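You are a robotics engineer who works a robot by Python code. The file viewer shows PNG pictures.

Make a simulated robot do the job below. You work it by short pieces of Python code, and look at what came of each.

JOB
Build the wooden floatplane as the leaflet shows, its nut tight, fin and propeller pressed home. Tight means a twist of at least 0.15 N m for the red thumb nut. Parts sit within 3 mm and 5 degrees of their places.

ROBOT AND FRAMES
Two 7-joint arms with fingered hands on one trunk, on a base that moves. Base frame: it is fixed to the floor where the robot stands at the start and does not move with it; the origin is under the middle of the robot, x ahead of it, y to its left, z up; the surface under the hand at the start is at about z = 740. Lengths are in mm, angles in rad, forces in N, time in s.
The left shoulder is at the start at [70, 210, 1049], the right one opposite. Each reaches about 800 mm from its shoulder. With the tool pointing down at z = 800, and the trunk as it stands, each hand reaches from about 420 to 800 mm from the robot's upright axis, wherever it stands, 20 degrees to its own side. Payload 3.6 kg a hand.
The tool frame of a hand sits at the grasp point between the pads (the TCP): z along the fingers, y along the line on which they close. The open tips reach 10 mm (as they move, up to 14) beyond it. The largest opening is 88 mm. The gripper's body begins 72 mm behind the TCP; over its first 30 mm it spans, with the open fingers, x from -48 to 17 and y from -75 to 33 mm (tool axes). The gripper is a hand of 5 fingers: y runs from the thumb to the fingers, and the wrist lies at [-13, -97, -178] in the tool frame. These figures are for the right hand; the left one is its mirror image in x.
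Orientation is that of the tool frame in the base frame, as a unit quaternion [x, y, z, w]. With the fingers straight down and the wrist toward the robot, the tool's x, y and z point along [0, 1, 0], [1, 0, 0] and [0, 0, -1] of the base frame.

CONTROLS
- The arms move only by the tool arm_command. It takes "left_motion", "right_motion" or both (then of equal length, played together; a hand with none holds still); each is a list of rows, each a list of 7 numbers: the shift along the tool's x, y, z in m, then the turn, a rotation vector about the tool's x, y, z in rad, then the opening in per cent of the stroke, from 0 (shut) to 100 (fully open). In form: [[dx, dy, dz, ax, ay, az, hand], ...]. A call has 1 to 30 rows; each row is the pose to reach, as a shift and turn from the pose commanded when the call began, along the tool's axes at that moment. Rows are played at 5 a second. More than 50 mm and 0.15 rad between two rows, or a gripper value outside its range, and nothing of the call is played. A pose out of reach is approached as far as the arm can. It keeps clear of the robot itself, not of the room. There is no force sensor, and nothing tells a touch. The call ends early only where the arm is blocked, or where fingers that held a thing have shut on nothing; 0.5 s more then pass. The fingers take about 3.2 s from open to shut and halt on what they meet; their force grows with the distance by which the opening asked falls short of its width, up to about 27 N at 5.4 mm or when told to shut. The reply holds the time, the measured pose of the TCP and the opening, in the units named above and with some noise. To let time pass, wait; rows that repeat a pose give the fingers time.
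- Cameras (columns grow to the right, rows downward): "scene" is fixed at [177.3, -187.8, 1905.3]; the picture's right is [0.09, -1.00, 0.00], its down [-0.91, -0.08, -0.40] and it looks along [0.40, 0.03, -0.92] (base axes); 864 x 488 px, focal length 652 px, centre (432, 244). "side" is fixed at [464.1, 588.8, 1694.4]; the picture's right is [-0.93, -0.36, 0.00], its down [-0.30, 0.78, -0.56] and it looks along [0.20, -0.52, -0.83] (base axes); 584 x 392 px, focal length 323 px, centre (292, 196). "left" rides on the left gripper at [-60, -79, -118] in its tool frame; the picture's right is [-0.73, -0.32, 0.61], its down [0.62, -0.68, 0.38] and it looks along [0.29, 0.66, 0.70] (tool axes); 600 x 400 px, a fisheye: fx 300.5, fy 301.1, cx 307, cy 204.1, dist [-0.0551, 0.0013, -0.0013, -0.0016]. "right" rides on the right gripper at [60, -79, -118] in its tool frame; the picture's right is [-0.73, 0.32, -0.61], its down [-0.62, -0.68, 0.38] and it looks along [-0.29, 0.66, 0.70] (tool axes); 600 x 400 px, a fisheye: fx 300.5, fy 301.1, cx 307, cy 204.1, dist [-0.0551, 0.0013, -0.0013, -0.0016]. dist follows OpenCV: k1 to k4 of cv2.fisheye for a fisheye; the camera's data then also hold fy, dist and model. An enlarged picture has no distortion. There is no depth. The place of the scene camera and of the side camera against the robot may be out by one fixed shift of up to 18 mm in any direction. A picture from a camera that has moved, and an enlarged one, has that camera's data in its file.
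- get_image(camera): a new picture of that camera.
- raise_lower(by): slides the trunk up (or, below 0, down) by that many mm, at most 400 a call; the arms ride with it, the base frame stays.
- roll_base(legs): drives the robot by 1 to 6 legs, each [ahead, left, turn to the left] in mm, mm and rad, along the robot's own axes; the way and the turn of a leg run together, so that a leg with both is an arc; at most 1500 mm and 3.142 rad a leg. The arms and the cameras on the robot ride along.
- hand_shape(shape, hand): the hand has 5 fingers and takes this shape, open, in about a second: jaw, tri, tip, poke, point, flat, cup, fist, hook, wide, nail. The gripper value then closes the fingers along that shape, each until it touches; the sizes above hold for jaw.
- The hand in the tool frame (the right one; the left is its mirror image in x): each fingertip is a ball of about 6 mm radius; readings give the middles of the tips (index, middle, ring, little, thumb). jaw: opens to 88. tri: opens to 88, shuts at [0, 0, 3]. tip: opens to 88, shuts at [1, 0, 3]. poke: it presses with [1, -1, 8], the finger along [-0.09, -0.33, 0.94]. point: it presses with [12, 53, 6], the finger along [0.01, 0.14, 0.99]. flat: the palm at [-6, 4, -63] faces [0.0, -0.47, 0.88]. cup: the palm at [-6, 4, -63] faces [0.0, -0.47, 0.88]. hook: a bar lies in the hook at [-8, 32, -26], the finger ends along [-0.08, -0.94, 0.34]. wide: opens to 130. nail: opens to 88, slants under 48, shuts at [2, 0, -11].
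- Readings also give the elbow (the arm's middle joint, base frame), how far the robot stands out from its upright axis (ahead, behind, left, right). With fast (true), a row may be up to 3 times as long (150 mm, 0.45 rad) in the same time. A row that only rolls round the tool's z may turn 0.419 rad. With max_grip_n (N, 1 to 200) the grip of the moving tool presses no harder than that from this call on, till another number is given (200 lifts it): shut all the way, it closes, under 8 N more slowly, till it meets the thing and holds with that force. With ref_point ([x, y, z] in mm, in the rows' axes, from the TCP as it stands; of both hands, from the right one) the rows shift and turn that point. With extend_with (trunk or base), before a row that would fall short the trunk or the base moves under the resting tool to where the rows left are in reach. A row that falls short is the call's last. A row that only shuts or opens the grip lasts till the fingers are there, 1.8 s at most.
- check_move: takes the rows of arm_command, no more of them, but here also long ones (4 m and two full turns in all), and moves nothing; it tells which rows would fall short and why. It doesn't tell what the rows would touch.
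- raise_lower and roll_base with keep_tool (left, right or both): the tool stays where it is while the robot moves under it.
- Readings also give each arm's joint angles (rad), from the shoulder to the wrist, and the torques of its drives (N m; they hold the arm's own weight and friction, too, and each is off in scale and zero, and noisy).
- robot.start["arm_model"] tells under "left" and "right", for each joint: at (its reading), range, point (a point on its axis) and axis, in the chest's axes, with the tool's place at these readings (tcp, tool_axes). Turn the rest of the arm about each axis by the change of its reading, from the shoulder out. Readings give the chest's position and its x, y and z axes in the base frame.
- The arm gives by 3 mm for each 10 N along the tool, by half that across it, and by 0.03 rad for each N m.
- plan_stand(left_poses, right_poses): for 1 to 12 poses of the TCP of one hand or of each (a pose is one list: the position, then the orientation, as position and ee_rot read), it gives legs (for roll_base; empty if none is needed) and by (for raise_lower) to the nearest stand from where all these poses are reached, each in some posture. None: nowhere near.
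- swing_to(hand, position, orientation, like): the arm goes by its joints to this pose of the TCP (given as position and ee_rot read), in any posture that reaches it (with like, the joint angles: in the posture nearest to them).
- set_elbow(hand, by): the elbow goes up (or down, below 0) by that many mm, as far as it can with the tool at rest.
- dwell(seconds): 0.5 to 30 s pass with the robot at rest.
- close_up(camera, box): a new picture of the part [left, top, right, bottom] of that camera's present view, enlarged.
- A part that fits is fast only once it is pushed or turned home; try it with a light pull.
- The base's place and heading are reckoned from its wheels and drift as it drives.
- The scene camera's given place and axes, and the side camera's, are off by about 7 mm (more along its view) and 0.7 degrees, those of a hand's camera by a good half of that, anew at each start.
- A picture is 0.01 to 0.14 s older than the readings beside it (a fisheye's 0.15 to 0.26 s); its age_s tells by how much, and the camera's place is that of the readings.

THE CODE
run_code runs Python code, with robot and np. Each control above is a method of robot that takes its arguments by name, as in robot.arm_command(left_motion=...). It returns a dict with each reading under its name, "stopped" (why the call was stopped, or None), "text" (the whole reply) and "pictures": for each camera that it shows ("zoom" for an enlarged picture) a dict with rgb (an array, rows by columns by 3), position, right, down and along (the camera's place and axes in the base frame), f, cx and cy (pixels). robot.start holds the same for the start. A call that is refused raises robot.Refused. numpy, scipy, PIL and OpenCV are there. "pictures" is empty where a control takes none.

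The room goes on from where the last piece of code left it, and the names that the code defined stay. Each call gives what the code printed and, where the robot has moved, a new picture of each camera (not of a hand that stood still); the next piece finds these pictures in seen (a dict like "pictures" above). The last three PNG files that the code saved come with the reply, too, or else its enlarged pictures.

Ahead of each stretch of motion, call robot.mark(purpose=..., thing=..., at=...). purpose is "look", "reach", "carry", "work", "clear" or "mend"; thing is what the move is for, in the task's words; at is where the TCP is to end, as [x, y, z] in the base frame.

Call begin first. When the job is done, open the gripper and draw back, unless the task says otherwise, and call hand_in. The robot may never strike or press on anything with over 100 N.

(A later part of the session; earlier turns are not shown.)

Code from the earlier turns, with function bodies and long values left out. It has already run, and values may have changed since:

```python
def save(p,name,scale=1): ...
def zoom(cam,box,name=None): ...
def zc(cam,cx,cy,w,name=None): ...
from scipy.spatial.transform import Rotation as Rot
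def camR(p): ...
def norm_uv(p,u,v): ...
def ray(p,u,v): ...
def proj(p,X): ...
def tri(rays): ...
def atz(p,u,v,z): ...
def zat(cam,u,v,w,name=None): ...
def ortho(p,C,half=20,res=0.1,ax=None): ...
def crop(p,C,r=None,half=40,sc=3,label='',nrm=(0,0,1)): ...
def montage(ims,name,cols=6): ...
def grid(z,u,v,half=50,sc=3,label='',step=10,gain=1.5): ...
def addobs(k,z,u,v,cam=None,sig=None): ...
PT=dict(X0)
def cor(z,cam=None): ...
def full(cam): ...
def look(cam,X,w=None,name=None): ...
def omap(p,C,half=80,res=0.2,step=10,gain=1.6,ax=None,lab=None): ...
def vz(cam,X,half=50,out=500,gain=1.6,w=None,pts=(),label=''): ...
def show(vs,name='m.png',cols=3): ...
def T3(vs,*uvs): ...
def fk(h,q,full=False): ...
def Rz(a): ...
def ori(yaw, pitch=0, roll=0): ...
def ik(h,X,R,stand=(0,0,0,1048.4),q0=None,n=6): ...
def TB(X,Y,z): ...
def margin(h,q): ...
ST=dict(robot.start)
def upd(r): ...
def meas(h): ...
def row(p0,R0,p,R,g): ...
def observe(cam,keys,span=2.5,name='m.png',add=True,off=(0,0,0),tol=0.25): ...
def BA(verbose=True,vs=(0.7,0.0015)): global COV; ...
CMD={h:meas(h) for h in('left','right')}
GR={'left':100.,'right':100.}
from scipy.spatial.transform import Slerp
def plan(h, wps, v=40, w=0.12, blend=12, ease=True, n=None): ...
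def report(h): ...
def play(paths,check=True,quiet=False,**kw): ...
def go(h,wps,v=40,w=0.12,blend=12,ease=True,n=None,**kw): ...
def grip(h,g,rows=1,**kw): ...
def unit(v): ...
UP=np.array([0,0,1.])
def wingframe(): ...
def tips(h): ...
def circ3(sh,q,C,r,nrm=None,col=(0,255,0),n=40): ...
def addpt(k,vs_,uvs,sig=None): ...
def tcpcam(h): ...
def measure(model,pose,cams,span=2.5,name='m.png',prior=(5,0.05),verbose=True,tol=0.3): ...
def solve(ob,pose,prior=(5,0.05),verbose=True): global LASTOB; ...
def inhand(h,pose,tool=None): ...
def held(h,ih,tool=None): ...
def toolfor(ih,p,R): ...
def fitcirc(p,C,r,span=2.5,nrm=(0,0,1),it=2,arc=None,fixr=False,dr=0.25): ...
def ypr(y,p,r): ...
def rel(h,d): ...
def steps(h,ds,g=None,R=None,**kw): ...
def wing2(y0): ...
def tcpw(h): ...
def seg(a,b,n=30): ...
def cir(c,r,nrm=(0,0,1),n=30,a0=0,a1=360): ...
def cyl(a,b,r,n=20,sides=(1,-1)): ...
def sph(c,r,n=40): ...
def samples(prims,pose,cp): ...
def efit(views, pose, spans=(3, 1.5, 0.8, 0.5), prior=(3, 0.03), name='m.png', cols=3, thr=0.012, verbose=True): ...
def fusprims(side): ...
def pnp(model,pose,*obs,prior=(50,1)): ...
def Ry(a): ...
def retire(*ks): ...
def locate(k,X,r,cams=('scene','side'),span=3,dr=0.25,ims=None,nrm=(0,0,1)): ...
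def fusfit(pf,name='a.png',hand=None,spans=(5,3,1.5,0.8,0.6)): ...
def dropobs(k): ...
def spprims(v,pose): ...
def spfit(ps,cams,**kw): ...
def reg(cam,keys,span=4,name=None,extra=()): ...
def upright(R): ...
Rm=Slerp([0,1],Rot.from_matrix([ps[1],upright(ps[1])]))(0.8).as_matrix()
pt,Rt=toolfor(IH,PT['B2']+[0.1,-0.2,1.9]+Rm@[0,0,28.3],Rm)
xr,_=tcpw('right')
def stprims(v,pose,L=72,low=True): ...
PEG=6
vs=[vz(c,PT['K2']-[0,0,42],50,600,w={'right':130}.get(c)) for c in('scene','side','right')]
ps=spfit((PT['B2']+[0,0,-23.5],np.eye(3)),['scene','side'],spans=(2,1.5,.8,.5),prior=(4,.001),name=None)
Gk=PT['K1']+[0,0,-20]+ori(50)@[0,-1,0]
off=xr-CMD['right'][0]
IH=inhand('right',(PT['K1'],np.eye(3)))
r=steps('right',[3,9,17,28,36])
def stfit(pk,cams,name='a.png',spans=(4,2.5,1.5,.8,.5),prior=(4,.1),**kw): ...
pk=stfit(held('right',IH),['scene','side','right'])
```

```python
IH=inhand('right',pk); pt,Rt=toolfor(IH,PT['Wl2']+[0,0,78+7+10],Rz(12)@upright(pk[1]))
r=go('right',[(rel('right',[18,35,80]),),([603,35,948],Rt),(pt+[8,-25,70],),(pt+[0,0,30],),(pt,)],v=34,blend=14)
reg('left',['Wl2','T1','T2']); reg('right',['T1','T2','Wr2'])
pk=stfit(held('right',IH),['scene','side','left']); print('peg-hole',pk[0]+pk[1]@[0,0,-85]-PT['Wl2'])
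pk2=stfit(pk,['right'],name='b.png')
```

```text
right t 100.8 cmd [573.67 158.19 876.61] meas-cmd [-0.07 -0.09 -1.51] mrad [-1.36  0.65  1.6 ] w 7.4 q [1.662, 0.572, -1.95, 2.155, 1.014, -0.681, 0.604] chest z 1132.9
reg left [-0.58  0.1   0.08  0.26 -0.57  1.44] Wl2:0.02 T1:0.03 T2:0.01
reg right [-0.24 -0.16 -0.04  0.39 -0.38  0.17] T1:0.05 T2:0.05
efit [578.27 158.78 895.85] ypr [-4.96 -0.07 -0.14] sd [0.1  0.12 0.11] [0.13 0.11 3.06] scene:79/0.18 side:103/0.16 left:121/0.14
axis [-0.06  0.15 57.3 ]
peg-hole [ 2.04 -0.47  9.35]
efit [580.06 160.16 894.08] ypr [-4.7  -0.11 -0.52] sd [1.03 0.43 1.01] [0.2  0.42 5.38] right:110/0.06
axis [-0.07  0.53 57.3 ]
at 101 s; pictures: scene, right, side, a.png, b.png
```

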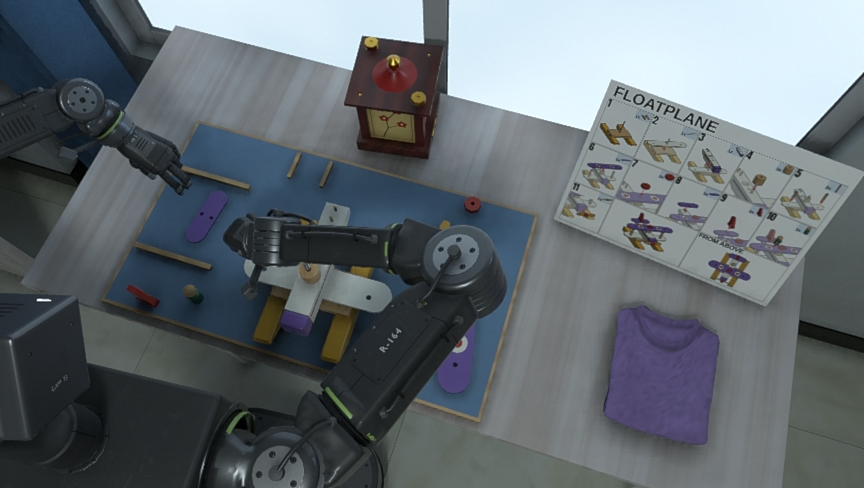

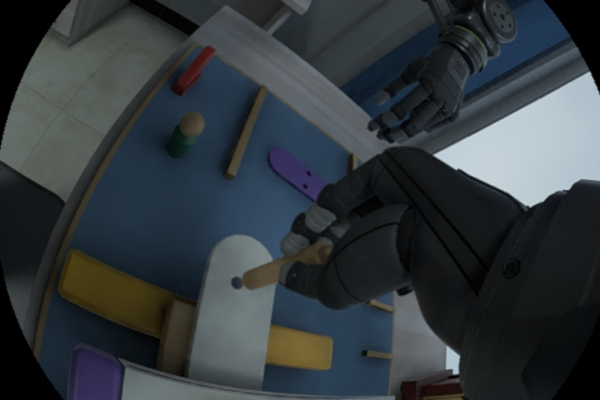

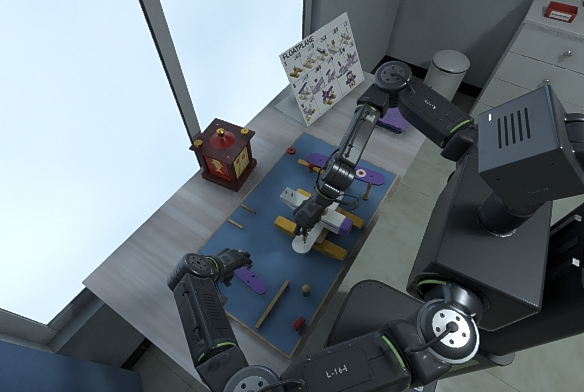

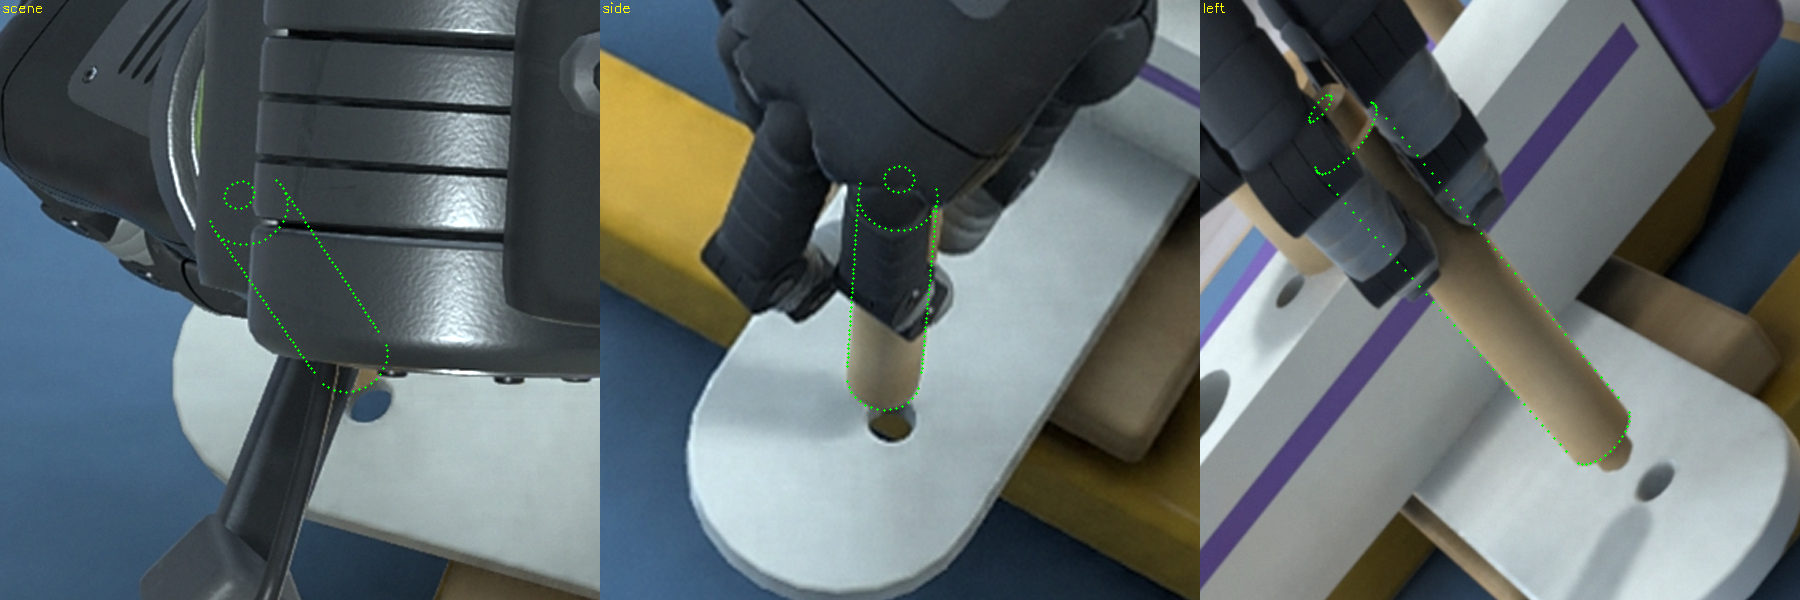

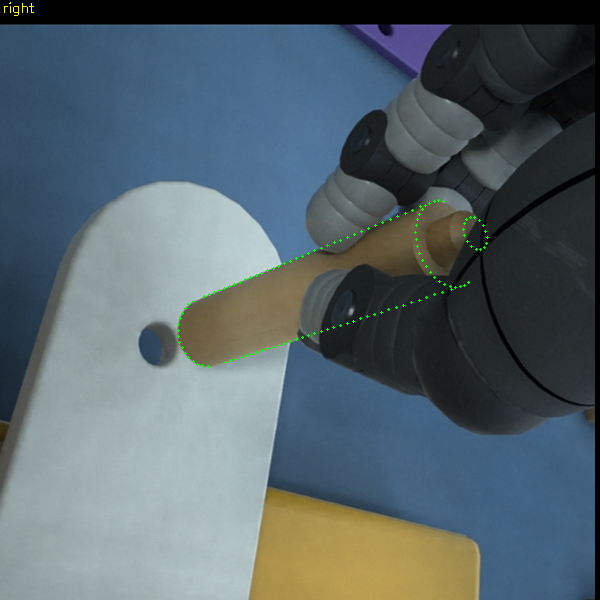

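```python
reg('right',['T1','T2','Wl2'])
pk=stfit(pk,['right','side','left'],name=None,spans=(1.5,.8,.5)); e=pk[0]+pk[1]@[0,0,-85]-PT['Wl2']; print('peg-hole',e)
IH=inhand('right',pk); d=-e+[0,0,1.5]
r=steps('right',[d*[.7,.7,.4],d*[1,1,.8],d])
reg('left',['Wl2','T1','T2'])
pk=stfit(held('right',IH),['side','left'],spans=(2.5,1.5,.8,.5),prior=(2,.003)); e=pk[0]+pk[1]@[0,0,-85]-PT['Wl2']; print('peg-hole',e)
```

```text
reg right [-0.55 -0.11 -0.55  0.43  0.38  0.67] T1:0.01 T2:0.04 Wl2:0.04
efit [578.46 159.5  896.25] ypr [-12.17  -0.06  -0.55] sd [0.1  0.12 0.1 ] [0.12 0.11 2.02] right:107/0.09 side:108/0.20 left:121/0.15
axis [ 0.05  0.55 57.3 ]
peg-hole [ 2.07 -0.33  9.76]
right t 101.8 cmd [571.6  158.52 868.35] meas-cmd [ 1.2   0.58 -0.95] mrad [-1.36  0.65  1.6 ] w 7.4 q [1.639, 0.565, -1.951, 2.15, 0.983, -0.684, 0.616] chest z 1133.0
reg left [-0.48  0.11  0.24  0.12 -0.36  1.73] Wl2:0.03 T1:0.02 T2:0.03
efit [578.   161.   889.13] ypr [-12.17   0.3   -0.61] sd [0.09 0.13 0.12] [0.12 0.11 0.17] side:112/0.14 left:114/0.14
axis [ 0.42  0.53 57.3 ]
peg-hole [1.06 1.18 2.63]
at 102 s; pictures: scene, right, side, a.png
```

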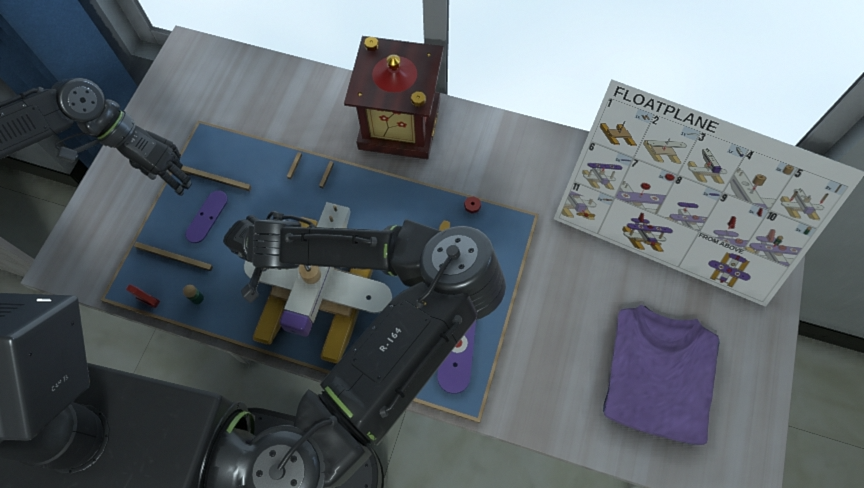

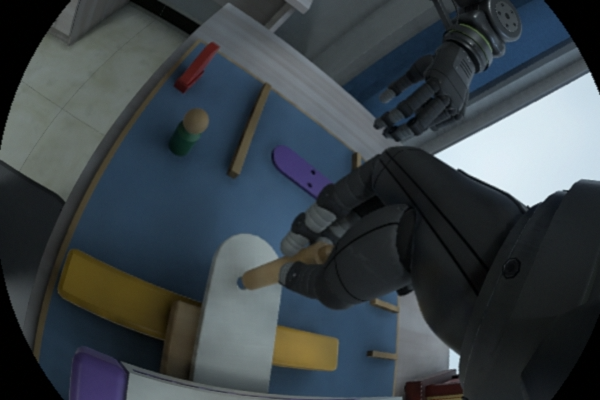

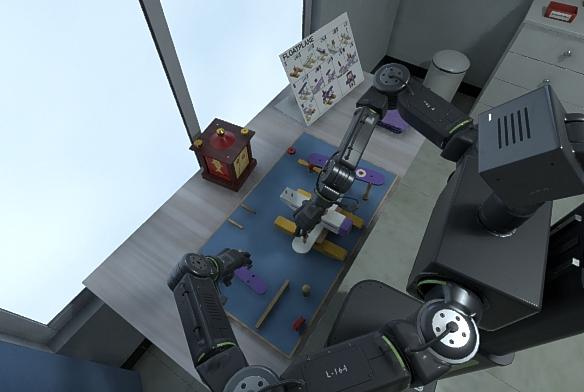

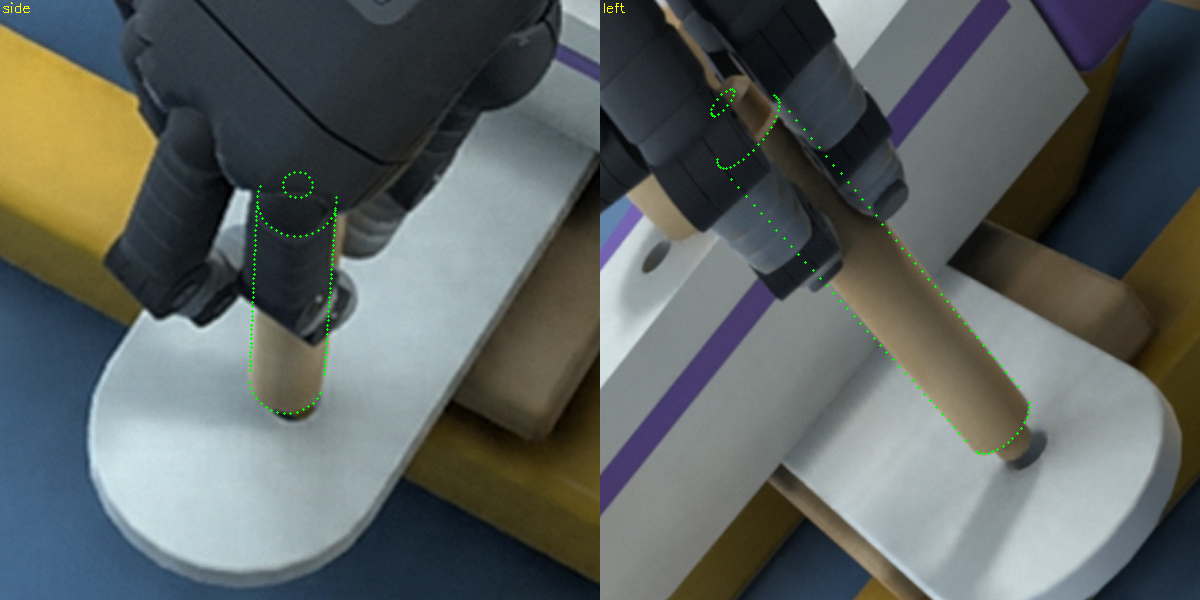

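```python
r=steps('right',[[-0.8,-0.6,z] for z in(-1.5,-4,-6.5,-8.5,-9.5)])
reg('left',['T1','T2','R1','R2'])
pk=stfit((PT['Wl2']+[0,0,78],pk[1]),['side','left'],spans=(2.5,1.5,.8,.5),prior=(2,.02)); e=pk[0]+pk[1]@[0,0,-78]-PT['Wl2']; print('shoulder-hole',e)
```

```text
right t 103.1 cmd [570.8  157.92 858.85] meas-cmd [0.9  2.98 0.25] mrad [-1.36  0.65  1.6 ] w 7.5 q [1.613, 0.565, -1.955, 2.145, 0.948, -0.682, 0.627] chest z 1133.0
reg left [-0.47  0.12  0.15 -0.17 -0.74  0.24] T1:0.03 T2:0.02
efit [576.54 160.66 879.71] ypr [-12.21   0.13  -1.03] sd [0.09 0.16 0.13] [0.14 0.1  1.15] side:112/0.12 left:115/0.16
axis [ 0.34  0.98 57.29]
shoulder-hole [-0.23  0.3   0.23]
at 103 s; pictures: scene, right, side, a.png
```

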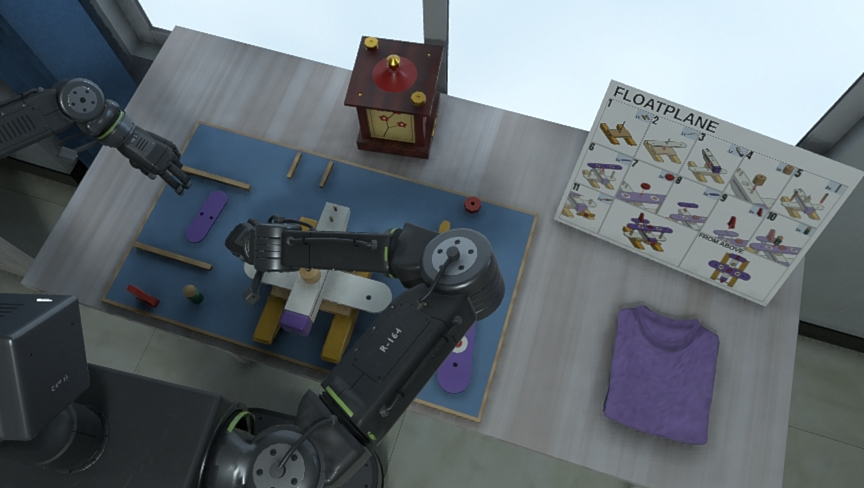

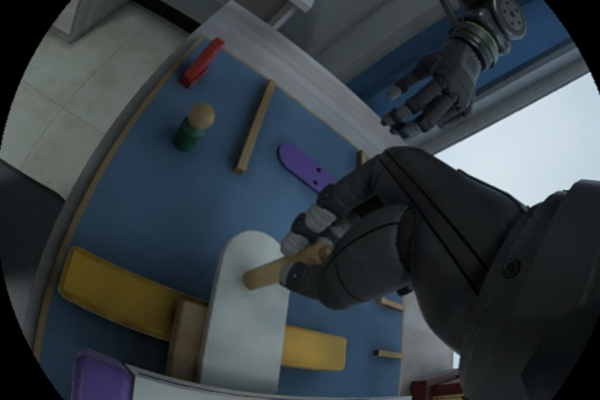

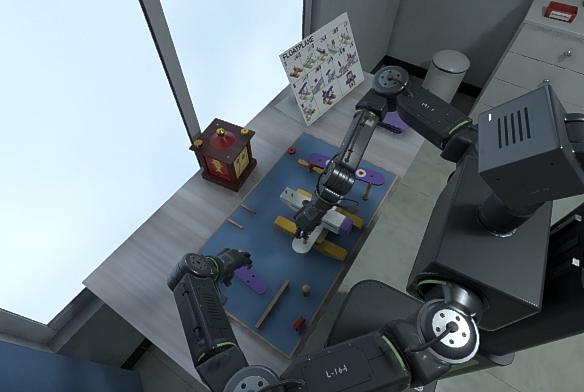

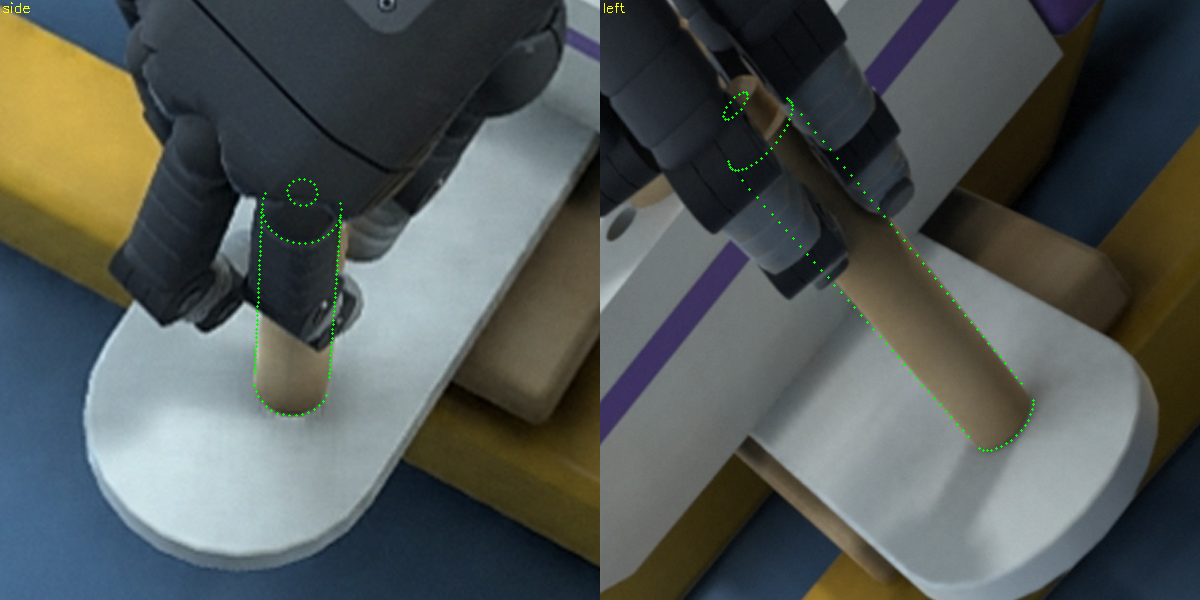

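```python
robot.mark(purpose='clear',thing='strut',at=list(rel('right',[0,0,60])))
r=grip('right',40,max_grip_n=4,quiet=True); print(r['right_fingertips'])
Gk=PT['K2']+[0,0,-20]+ori(55)@[-0.7,-1,0]
robot.mark(purpose='reach',thing='strut',at=list(Gk))
r=go('right',[(rel('right',[0,0,58]),),([515,50,930],),(Gk+[5,12,75],ori(55)),(Gk+[0,0,35],)],v=38,blend=12)
reg('right',['Wr2','R1','R2','U2','U3']); xr,_=tcpw('right')
pkl=stfit((PT['Wl2']+[0,0,78],np.eye(3)),['scene','side'],spans=(2.5,1.5,.8,.5),prior=(2,.02)); print(pkl[0]-PT['Wl2'])
```

```text
[[6.8, 23.2, 2.7], [-6.6, 24.4, 3.2], [-21.1, -6.2, -48.3], [-30.8, -7.1, -52.1], [-1.0, -24.0, 1.6]]
right t 107.6 cmd [ 439.38 -103.23  854.5 ] meas-cmd [0.42 0.43 1.2 ] mrad [-1.31  2.51  1.52] w 37.0 q [1.773, 1.747, -2.183, 2.421, 1.559, -0.747, -0.55] chest z 1133.9
reg right [ 0.33 -0.61  0.51  1.51  0.15 -0.41] R1:0.02 U2:0.03
right registered true-cmd [ 0.01  0.25 -0.02] [-0.39  1.91  1.72]
efit [575.95 159.66 880.38] ypr [-0.01 -0.1  -0.04] sd [0.07 0.08 0.13] [0.09 0.08 1.15] scene:122/0.06 side:124/0.08
axis [-0.1   0.04 57.3 ]
[-0.36  0.64 78.88]
at 108 s; pictures: scene, right, side, a.png
```

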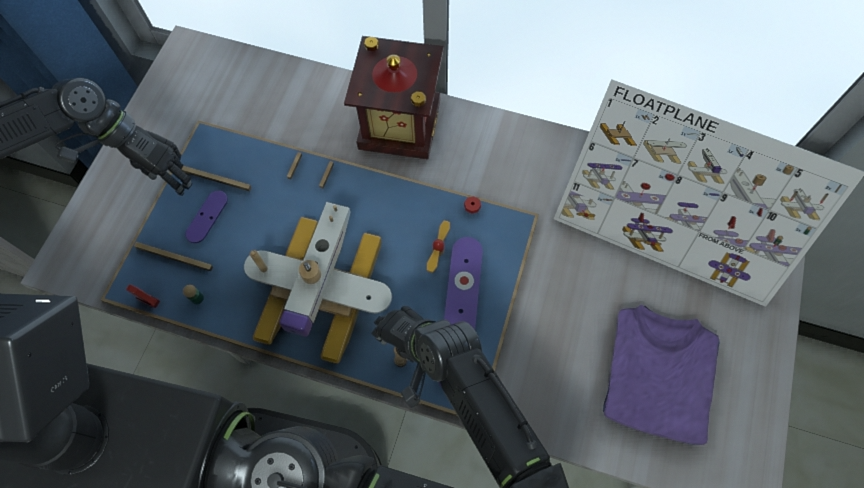

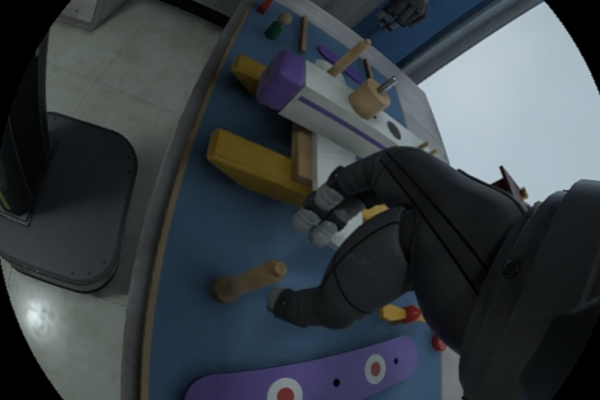

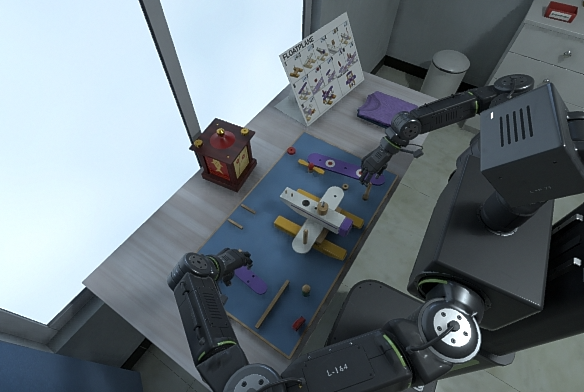

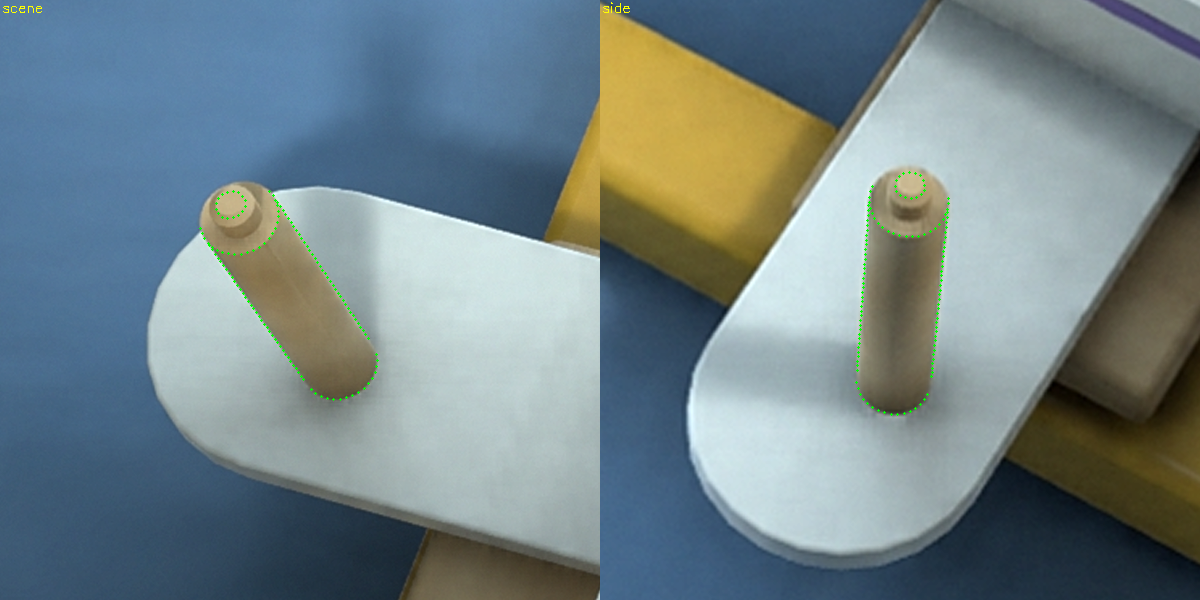

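```python
Wr,_=locate('Wr',PT['Wr2'],4.6); print(Wr-PT['Wr2'])
r=go('right',[(Gk,None,34)],v=15,quiet=True)
r=grip('right',0,max_grip_n=9); print(r['right_fingertips'])
IH=inhand('right',(PT['K2'],np.eye(3)))
robot.mark(purpose='carry',thing='strut',at=list(PT['Wr2']+[0,0,58]))
pt,Rt=toolfor(IH,PT['Wr2']+[-2,-2,78+7+16],Rz(30)); p0,R0=CMD['right']
pre=[(p0+[0,0,z],R0,0) for z in(3,9,18)]; CMD['right']=(p0+[0,0,18],R0)
path=pre+plan('right',[(p0+[8,5,70],),(pt+[-25,-18,8],Rt),(pt,)],v=28,blend=12); CMD['right']=(p0,R0)
r=play({'right':path})
reg('right',['Wr2','R1','R2','U2','U3','U1'])
pk=stfit(held('right',IH),['scene','side','right'],spans=(6,4,2.5,1.5,.8,.5)); e=pk[0]+pk[1]@[0,0,-85]-PT['Wr2']; print('peg-hole',e)
```

```text
Wr [536.82 -37.18 801.71] [0.02 0.02]
[-0.    0.11  0.25]
right t 110.6 cmd [ 439.38 -103.23  819.5 ] meas-cmd [ 1.12  1.03 -1.1 ] mrad [-3.21  3.11  1.52] w 6.5 q [1.696, 1.676, -2.26, 2.365, 1.477, -0.607, -0.545] chest z 1133.9
[[7.4, 10.3, 2.8], [-7.0, 9.1, 4.3], [-21.7, -6.0, -50.1], [-30.3, -7.2, -55.8], [1.2, -9.5, 2.8]]
right t 113.5 cmd [535.44 -40.34 882.46] meas-cmd [0.96 1.14 0.84] mrad [-1.82  4.08  1.23] w 5.3 q [1.705, 1.169, -1.983, 2.082, 2.019, -0.855, -0.979] chest z 1135.1
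reg right [-0.5  -1.11 -1.48 -1.07 -0.99  3.61] Wr2:0.04 U3:0.08
efit [536.31 -36.68 902.36] ypr [41.35  3.22  0.33] sd [0.09 0.09 0.16] [0.1  0.11 1.89] scene:109/0.10 side:106/0.13 right:96/0.19
axis [ 2.64  1.88 57.21]
peg-hole [-4.43 -2.17 16.04]
at 114 s; pictures: scene, right, side, a.png
```

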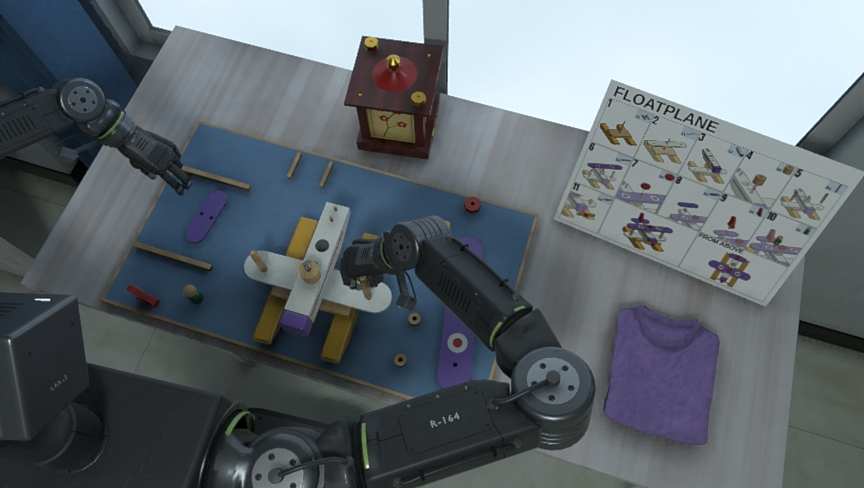

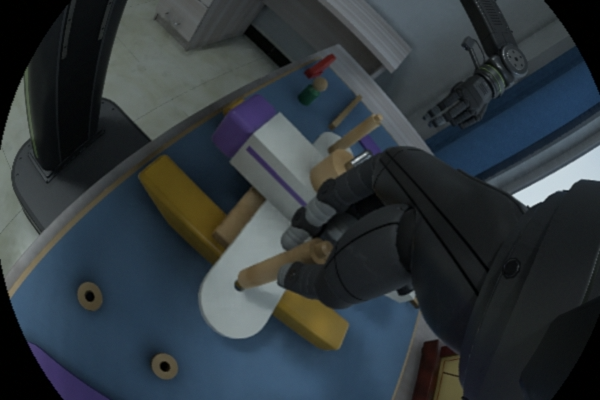

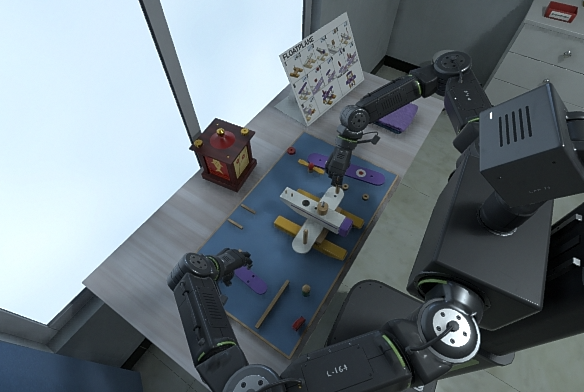

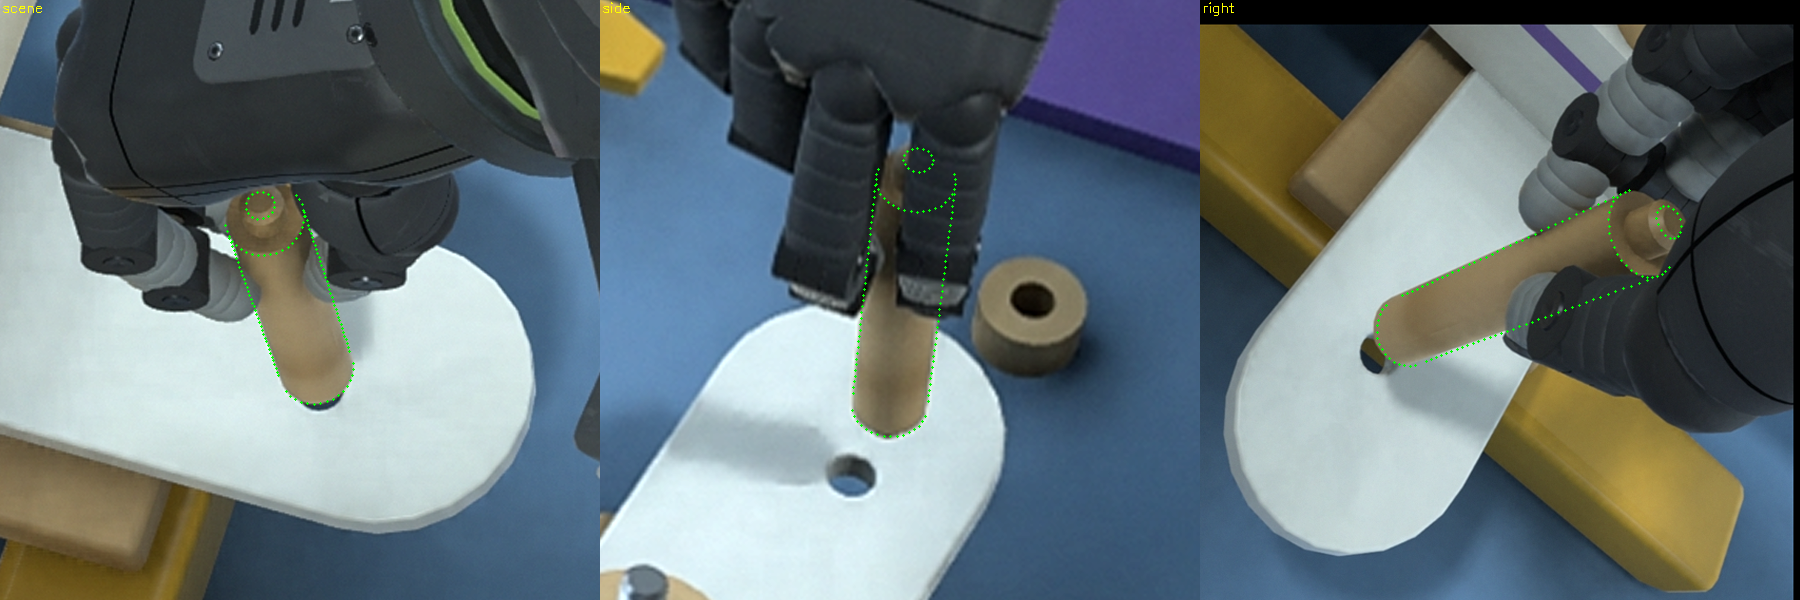

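```python
pk=stfit(pk,['scene','side'],spans=(1.5,.8,.5),name=None)
IH=inhand('right',pk); pt,Rt=toolfor(IH,PT['Wr2']+[0,0,87.5],upright(pk[1]))
r=go('right',[(pt+[0,0,4],Rt),(pt,Rt)],v=8,blend=2)
pk=stfit(held('right',IH),['scene','side'],spans=(2.5,1.5,.8,.5)); e=pk[0]+pk[1]@[0,0,-85]-PT['Wr2']; print('peg-hole',e)
```

```text
efit [536.11 -36.66 902.14] ypr [50.1   3.02  0.61] sd [0.11 0.11 0.2 ] [0.15 0.14 2.12] scene:104/0.10 side:112/0.13
axis [ 2.4   1.92 57.22]
right t 114.7 cmd [536.98 -40.3  869.15] meas-cmd [ 0.52 -0.2  -0.15] mrad [-3.09  6.61  1.28] w 4.8 q [1.655, 1.192, -1.979, 2.08, 2.019, -0.796, -1.049] chest z 1135.1
efit [537.6  -37.87 888.59] ypr [48.9   1.65  1.19] sd [0.12 0.08 0.16] [0.1  0.11 1.5 ] scene:115/0.06 side:111/0.11
axis [ 1.98  0.46 57.26]
peg-hole [-2.17 -1.26  2.19]
at 115 s; pictures: scene, right, side, a.png
```

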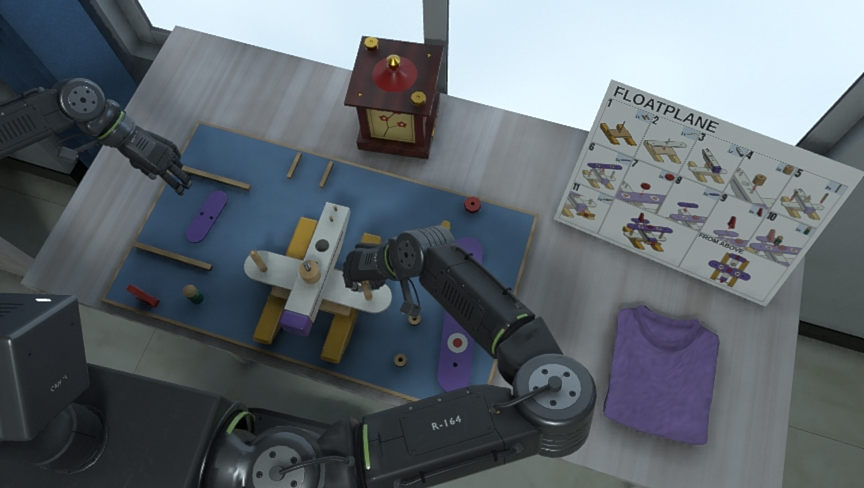

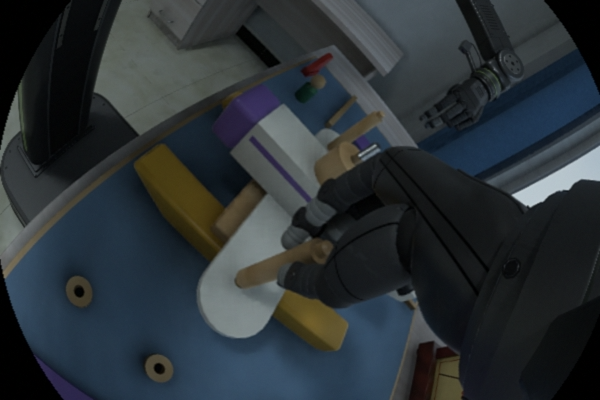

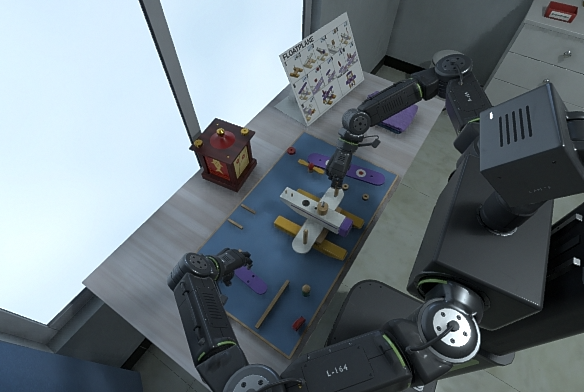

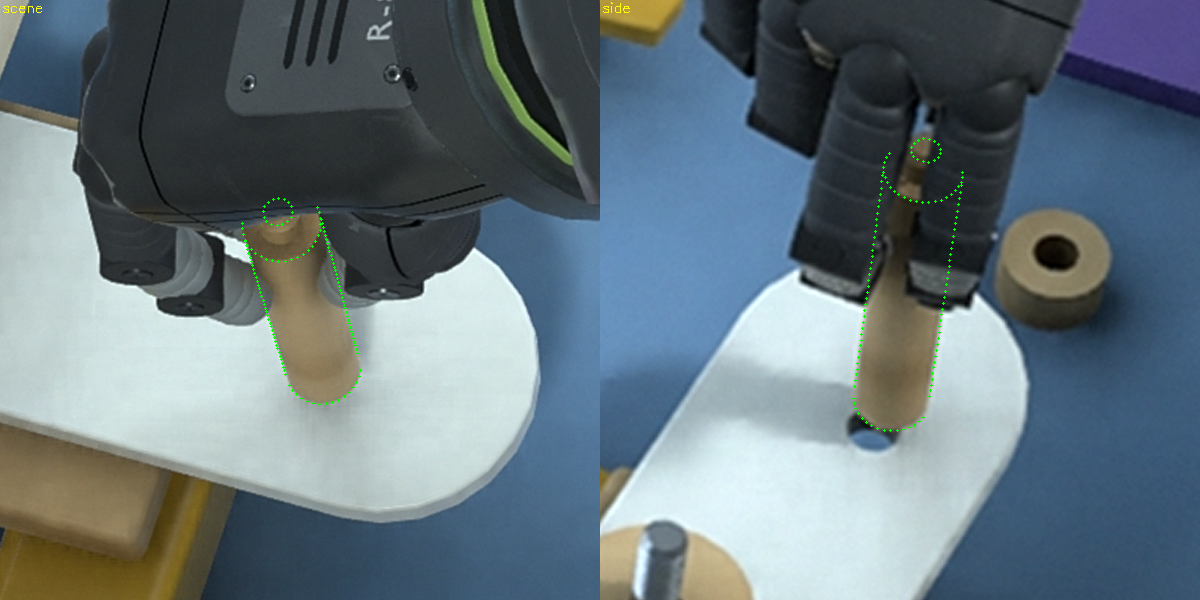

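```python
IH=inhand('right',pk)
r=steps('right',[[2.2,1.2,-0.3],[2.5,1.3,-1.3]]); print(r['right_fingertips'])
pk=stfit(held('right',IH),['scene','side'],spans=(2.5,1.5,.8,.5)); e=pk[0]+pk[1]@[0,0,-85]-PT['Wr2']; print('peg-hole',e)
```

```text
right t 115.5 cmd [539.48 -39.   867.85] meas-cmd [-1.38  0.5   1.35] mrad [-3.09  6.61  1.28] w 4.8 q [1.651, 1.18, -1.979, 2.073, 2.018, -0.791, -1.045] chest z 1135.1
[[7.5, 9.1, 3.0], [-7.5, 8.9, 3.7], [-21.3, -4.3, -55.6], [-31.3, -5.4, -59.5], [-0.4, -9.0, 3.0]]
efit [539.81 -36.15 887.28] ypr [50.05  1.72  1.27] sd [0.09 0.09 0.17] [0.12 0.11 1.57] scene:114/0.07 side:106/0.11
axis [ 2.08  0.5  57.26]
peg-hole [-0.1   0.39  0.89]
at 116 s; pictures: scene, side, a.png
```

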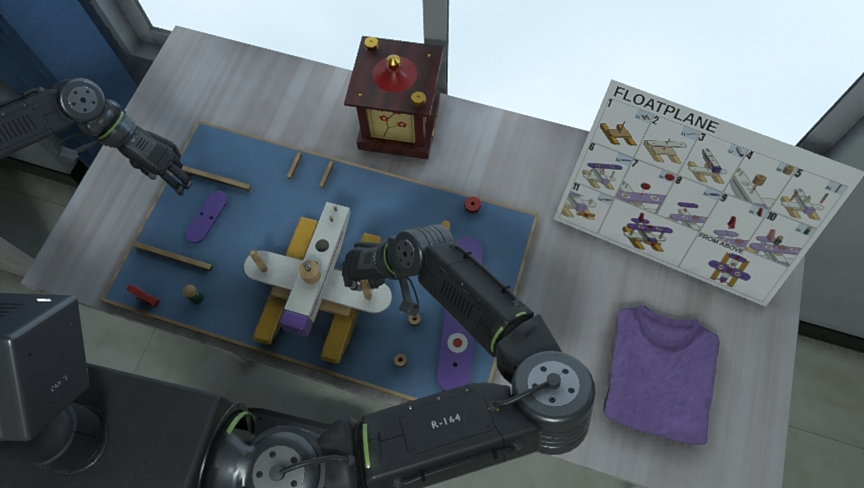

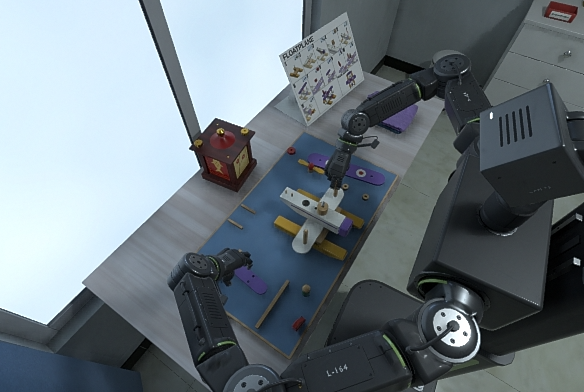

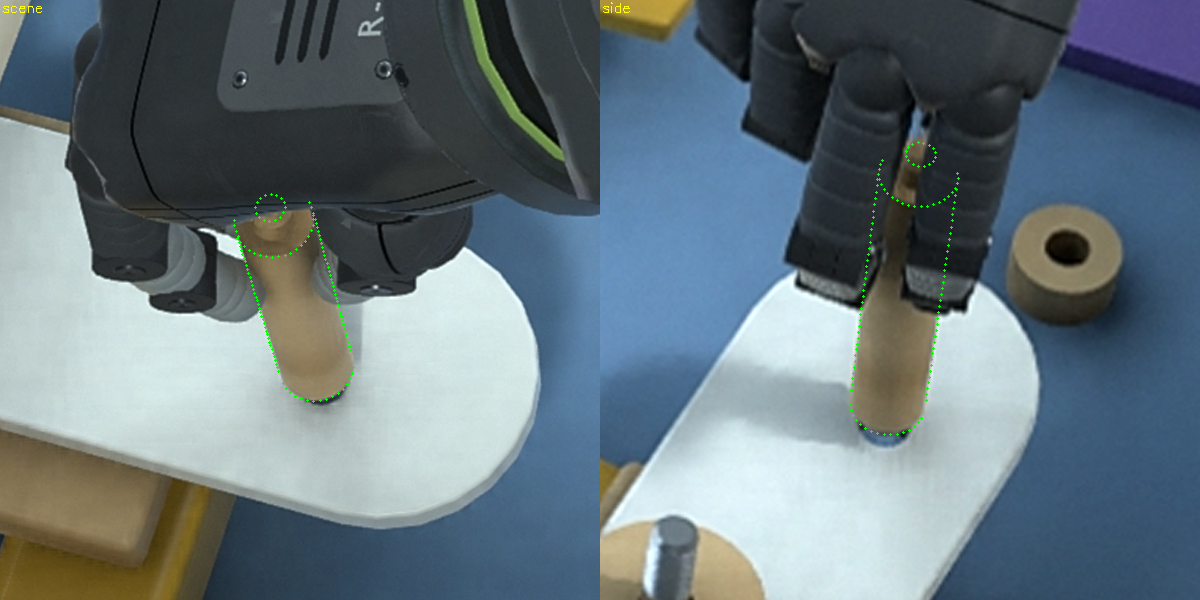

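```python
IH=inhand('right',pk); pt,Rt=toolfor(IH,PT['Wr2']+[0,0,78.2],upright(pk[1])); p0,R0=CMD['right']; S=Slerp([0,1],Rot.from_matrix([R0,Rt]))
r=play({'right':[(p0+(pt-p0)*[a,a,b],S(a).as_matrix(),0) for a,b in((0,.25),(.3,.55),(.7,.85),(1,1))]})
pk=stfit(held('right',IH),['scene','side'],spans=(2.5,1.5,.8,.5)); e=pk[0]+pk[1]@[0,0,-78]-PT['Wr2']; print('shoulder-hole',e)
d=PT['U1']-PT['U3']; uy=np.degrees(np.arctan2(d[1],d[0])); print(uy,PT['U2'],PT['Fb'],PT['T1'])
ax_=(Rz(uy)@[0,-1,0],Rz(uy)@[-1,0,0])
montage([omap(look('side',PT['U2']),PT['U2'],50,0.2,10,ax=ax_),omap(look('scene',PT['R2']),PT['R2'],50,0.2,10,ax=ax_)],'b.png')
```

```text
right t 116.7 cmd [537.2  -39.97 860.2 ] meas-cmd [0.1  1.17 4.5 ] mrad [-3.8 -3.4 -1.5] w 5.6 q [1.635, 1.208, -1.981, 2.1, 1.983, -0.747, -1.061] chest z 1135.8
efit [536.66 -35.61 881.62] ypr [52.82  0.55 -1.9 ] sd [0.11 0.14 0.26] [0.17 0.15 1.82] scene:101/0.15 side:93/0.19
axis [-1.18  1.59 57.27]
shoulder-hole [ 1.44 -0.49  2.21]
-2.0971022449626853 [ 539.57 -203.23  756.6 ] [784.42 -14.6  793.06] [698.3  319.36 754.54]
at 117 s; pictures: scene, right, side, a.png, b.png
```

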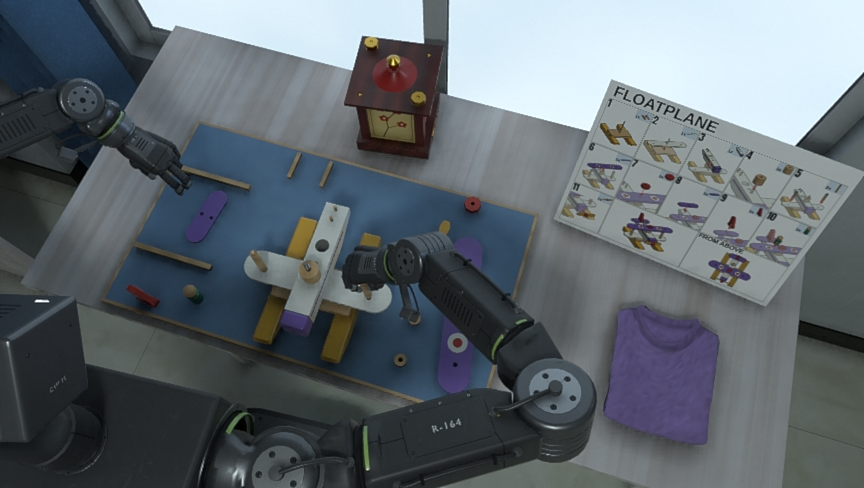

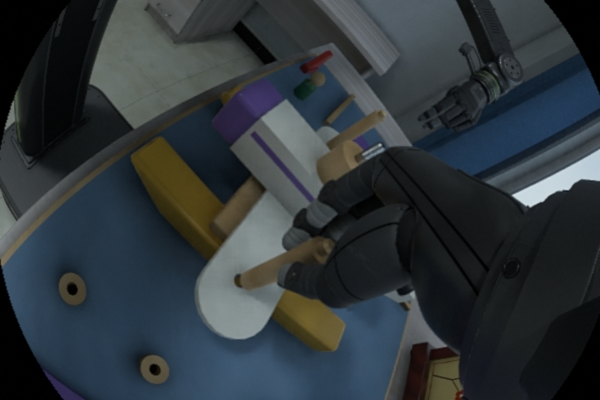

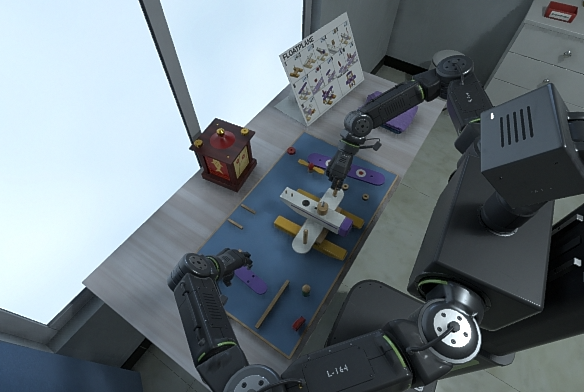

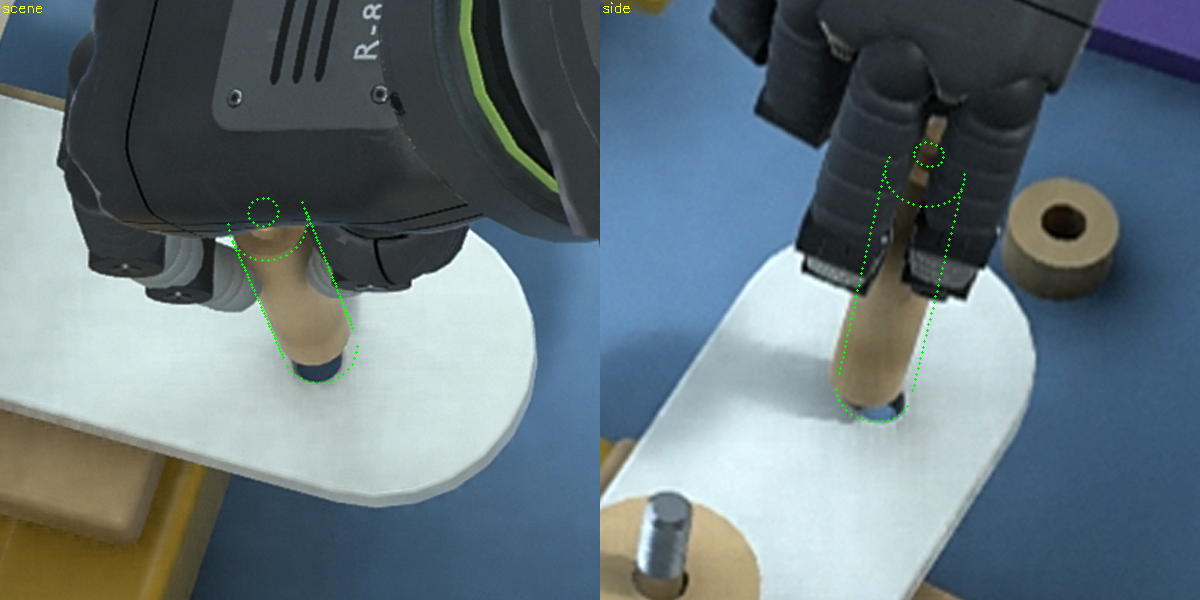

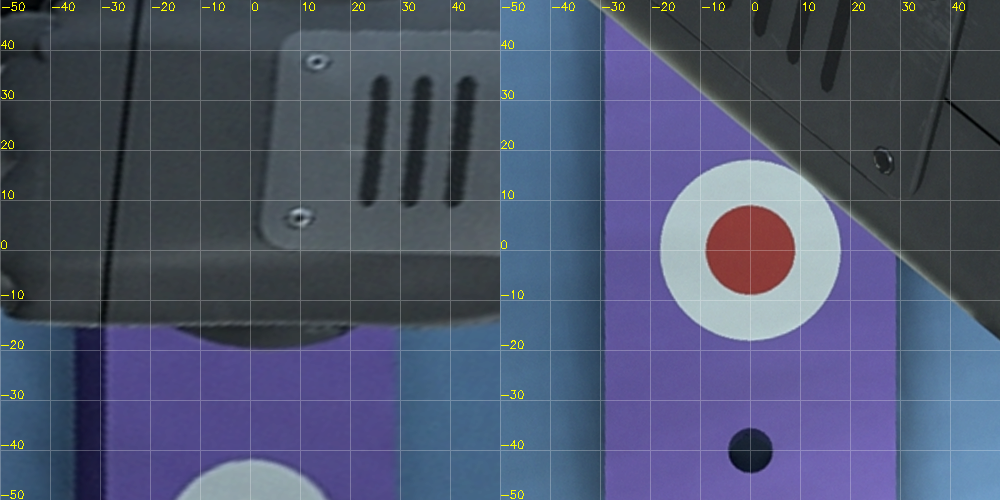

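```python
g=(PT['Wr2']+[-0.5,1,85],ypr(0,-2.5,0))
pk=stfit(g,['scene','side'],spans=(3,2.5,1.5,.8,.5)); e=pk[0]+pk[1]@[0,0,-85]-PT['Wr2']; print('peg-hole',e)
vs=[vz(c,PT['Wr2'],18,500,w=70 if c=='right' else None) for c in('scene','side','right')]
for v in vs: circ3(v['show'],v,PT['Wr2'],4.6,UP)
show(vs,'b.png'); print(ST['right_fingertips'],ST['right_joint torques']); print(tcpcam('right')[0]-CMD['right'][0])
```

```text
efit [535.86 -36.23 885.73] ypr [ 7.93 -3.06 -0.77] sd [0.11 0.12 0.24] [0.17 0.11 2.56] scene:108/0.10 side:113/0.13
axis [-3.13  0.35 57.21]
peg-hole [ 3.68  0.54 -0.6 ]
[[7.3, 9.0, 4.0], [-7.5, 8.9, 3.7], [-21.3, -4.3, -55.6], [-31.3, -5.4, -59.5], [-0.4, -9.0, 3.0]] [5.82, -0.19, 3.18, 0.87, -0.39, -0.11, -0.06]
[-0.22  1.43  3.49]
at 117 s; pictures: a.png, b.png
```

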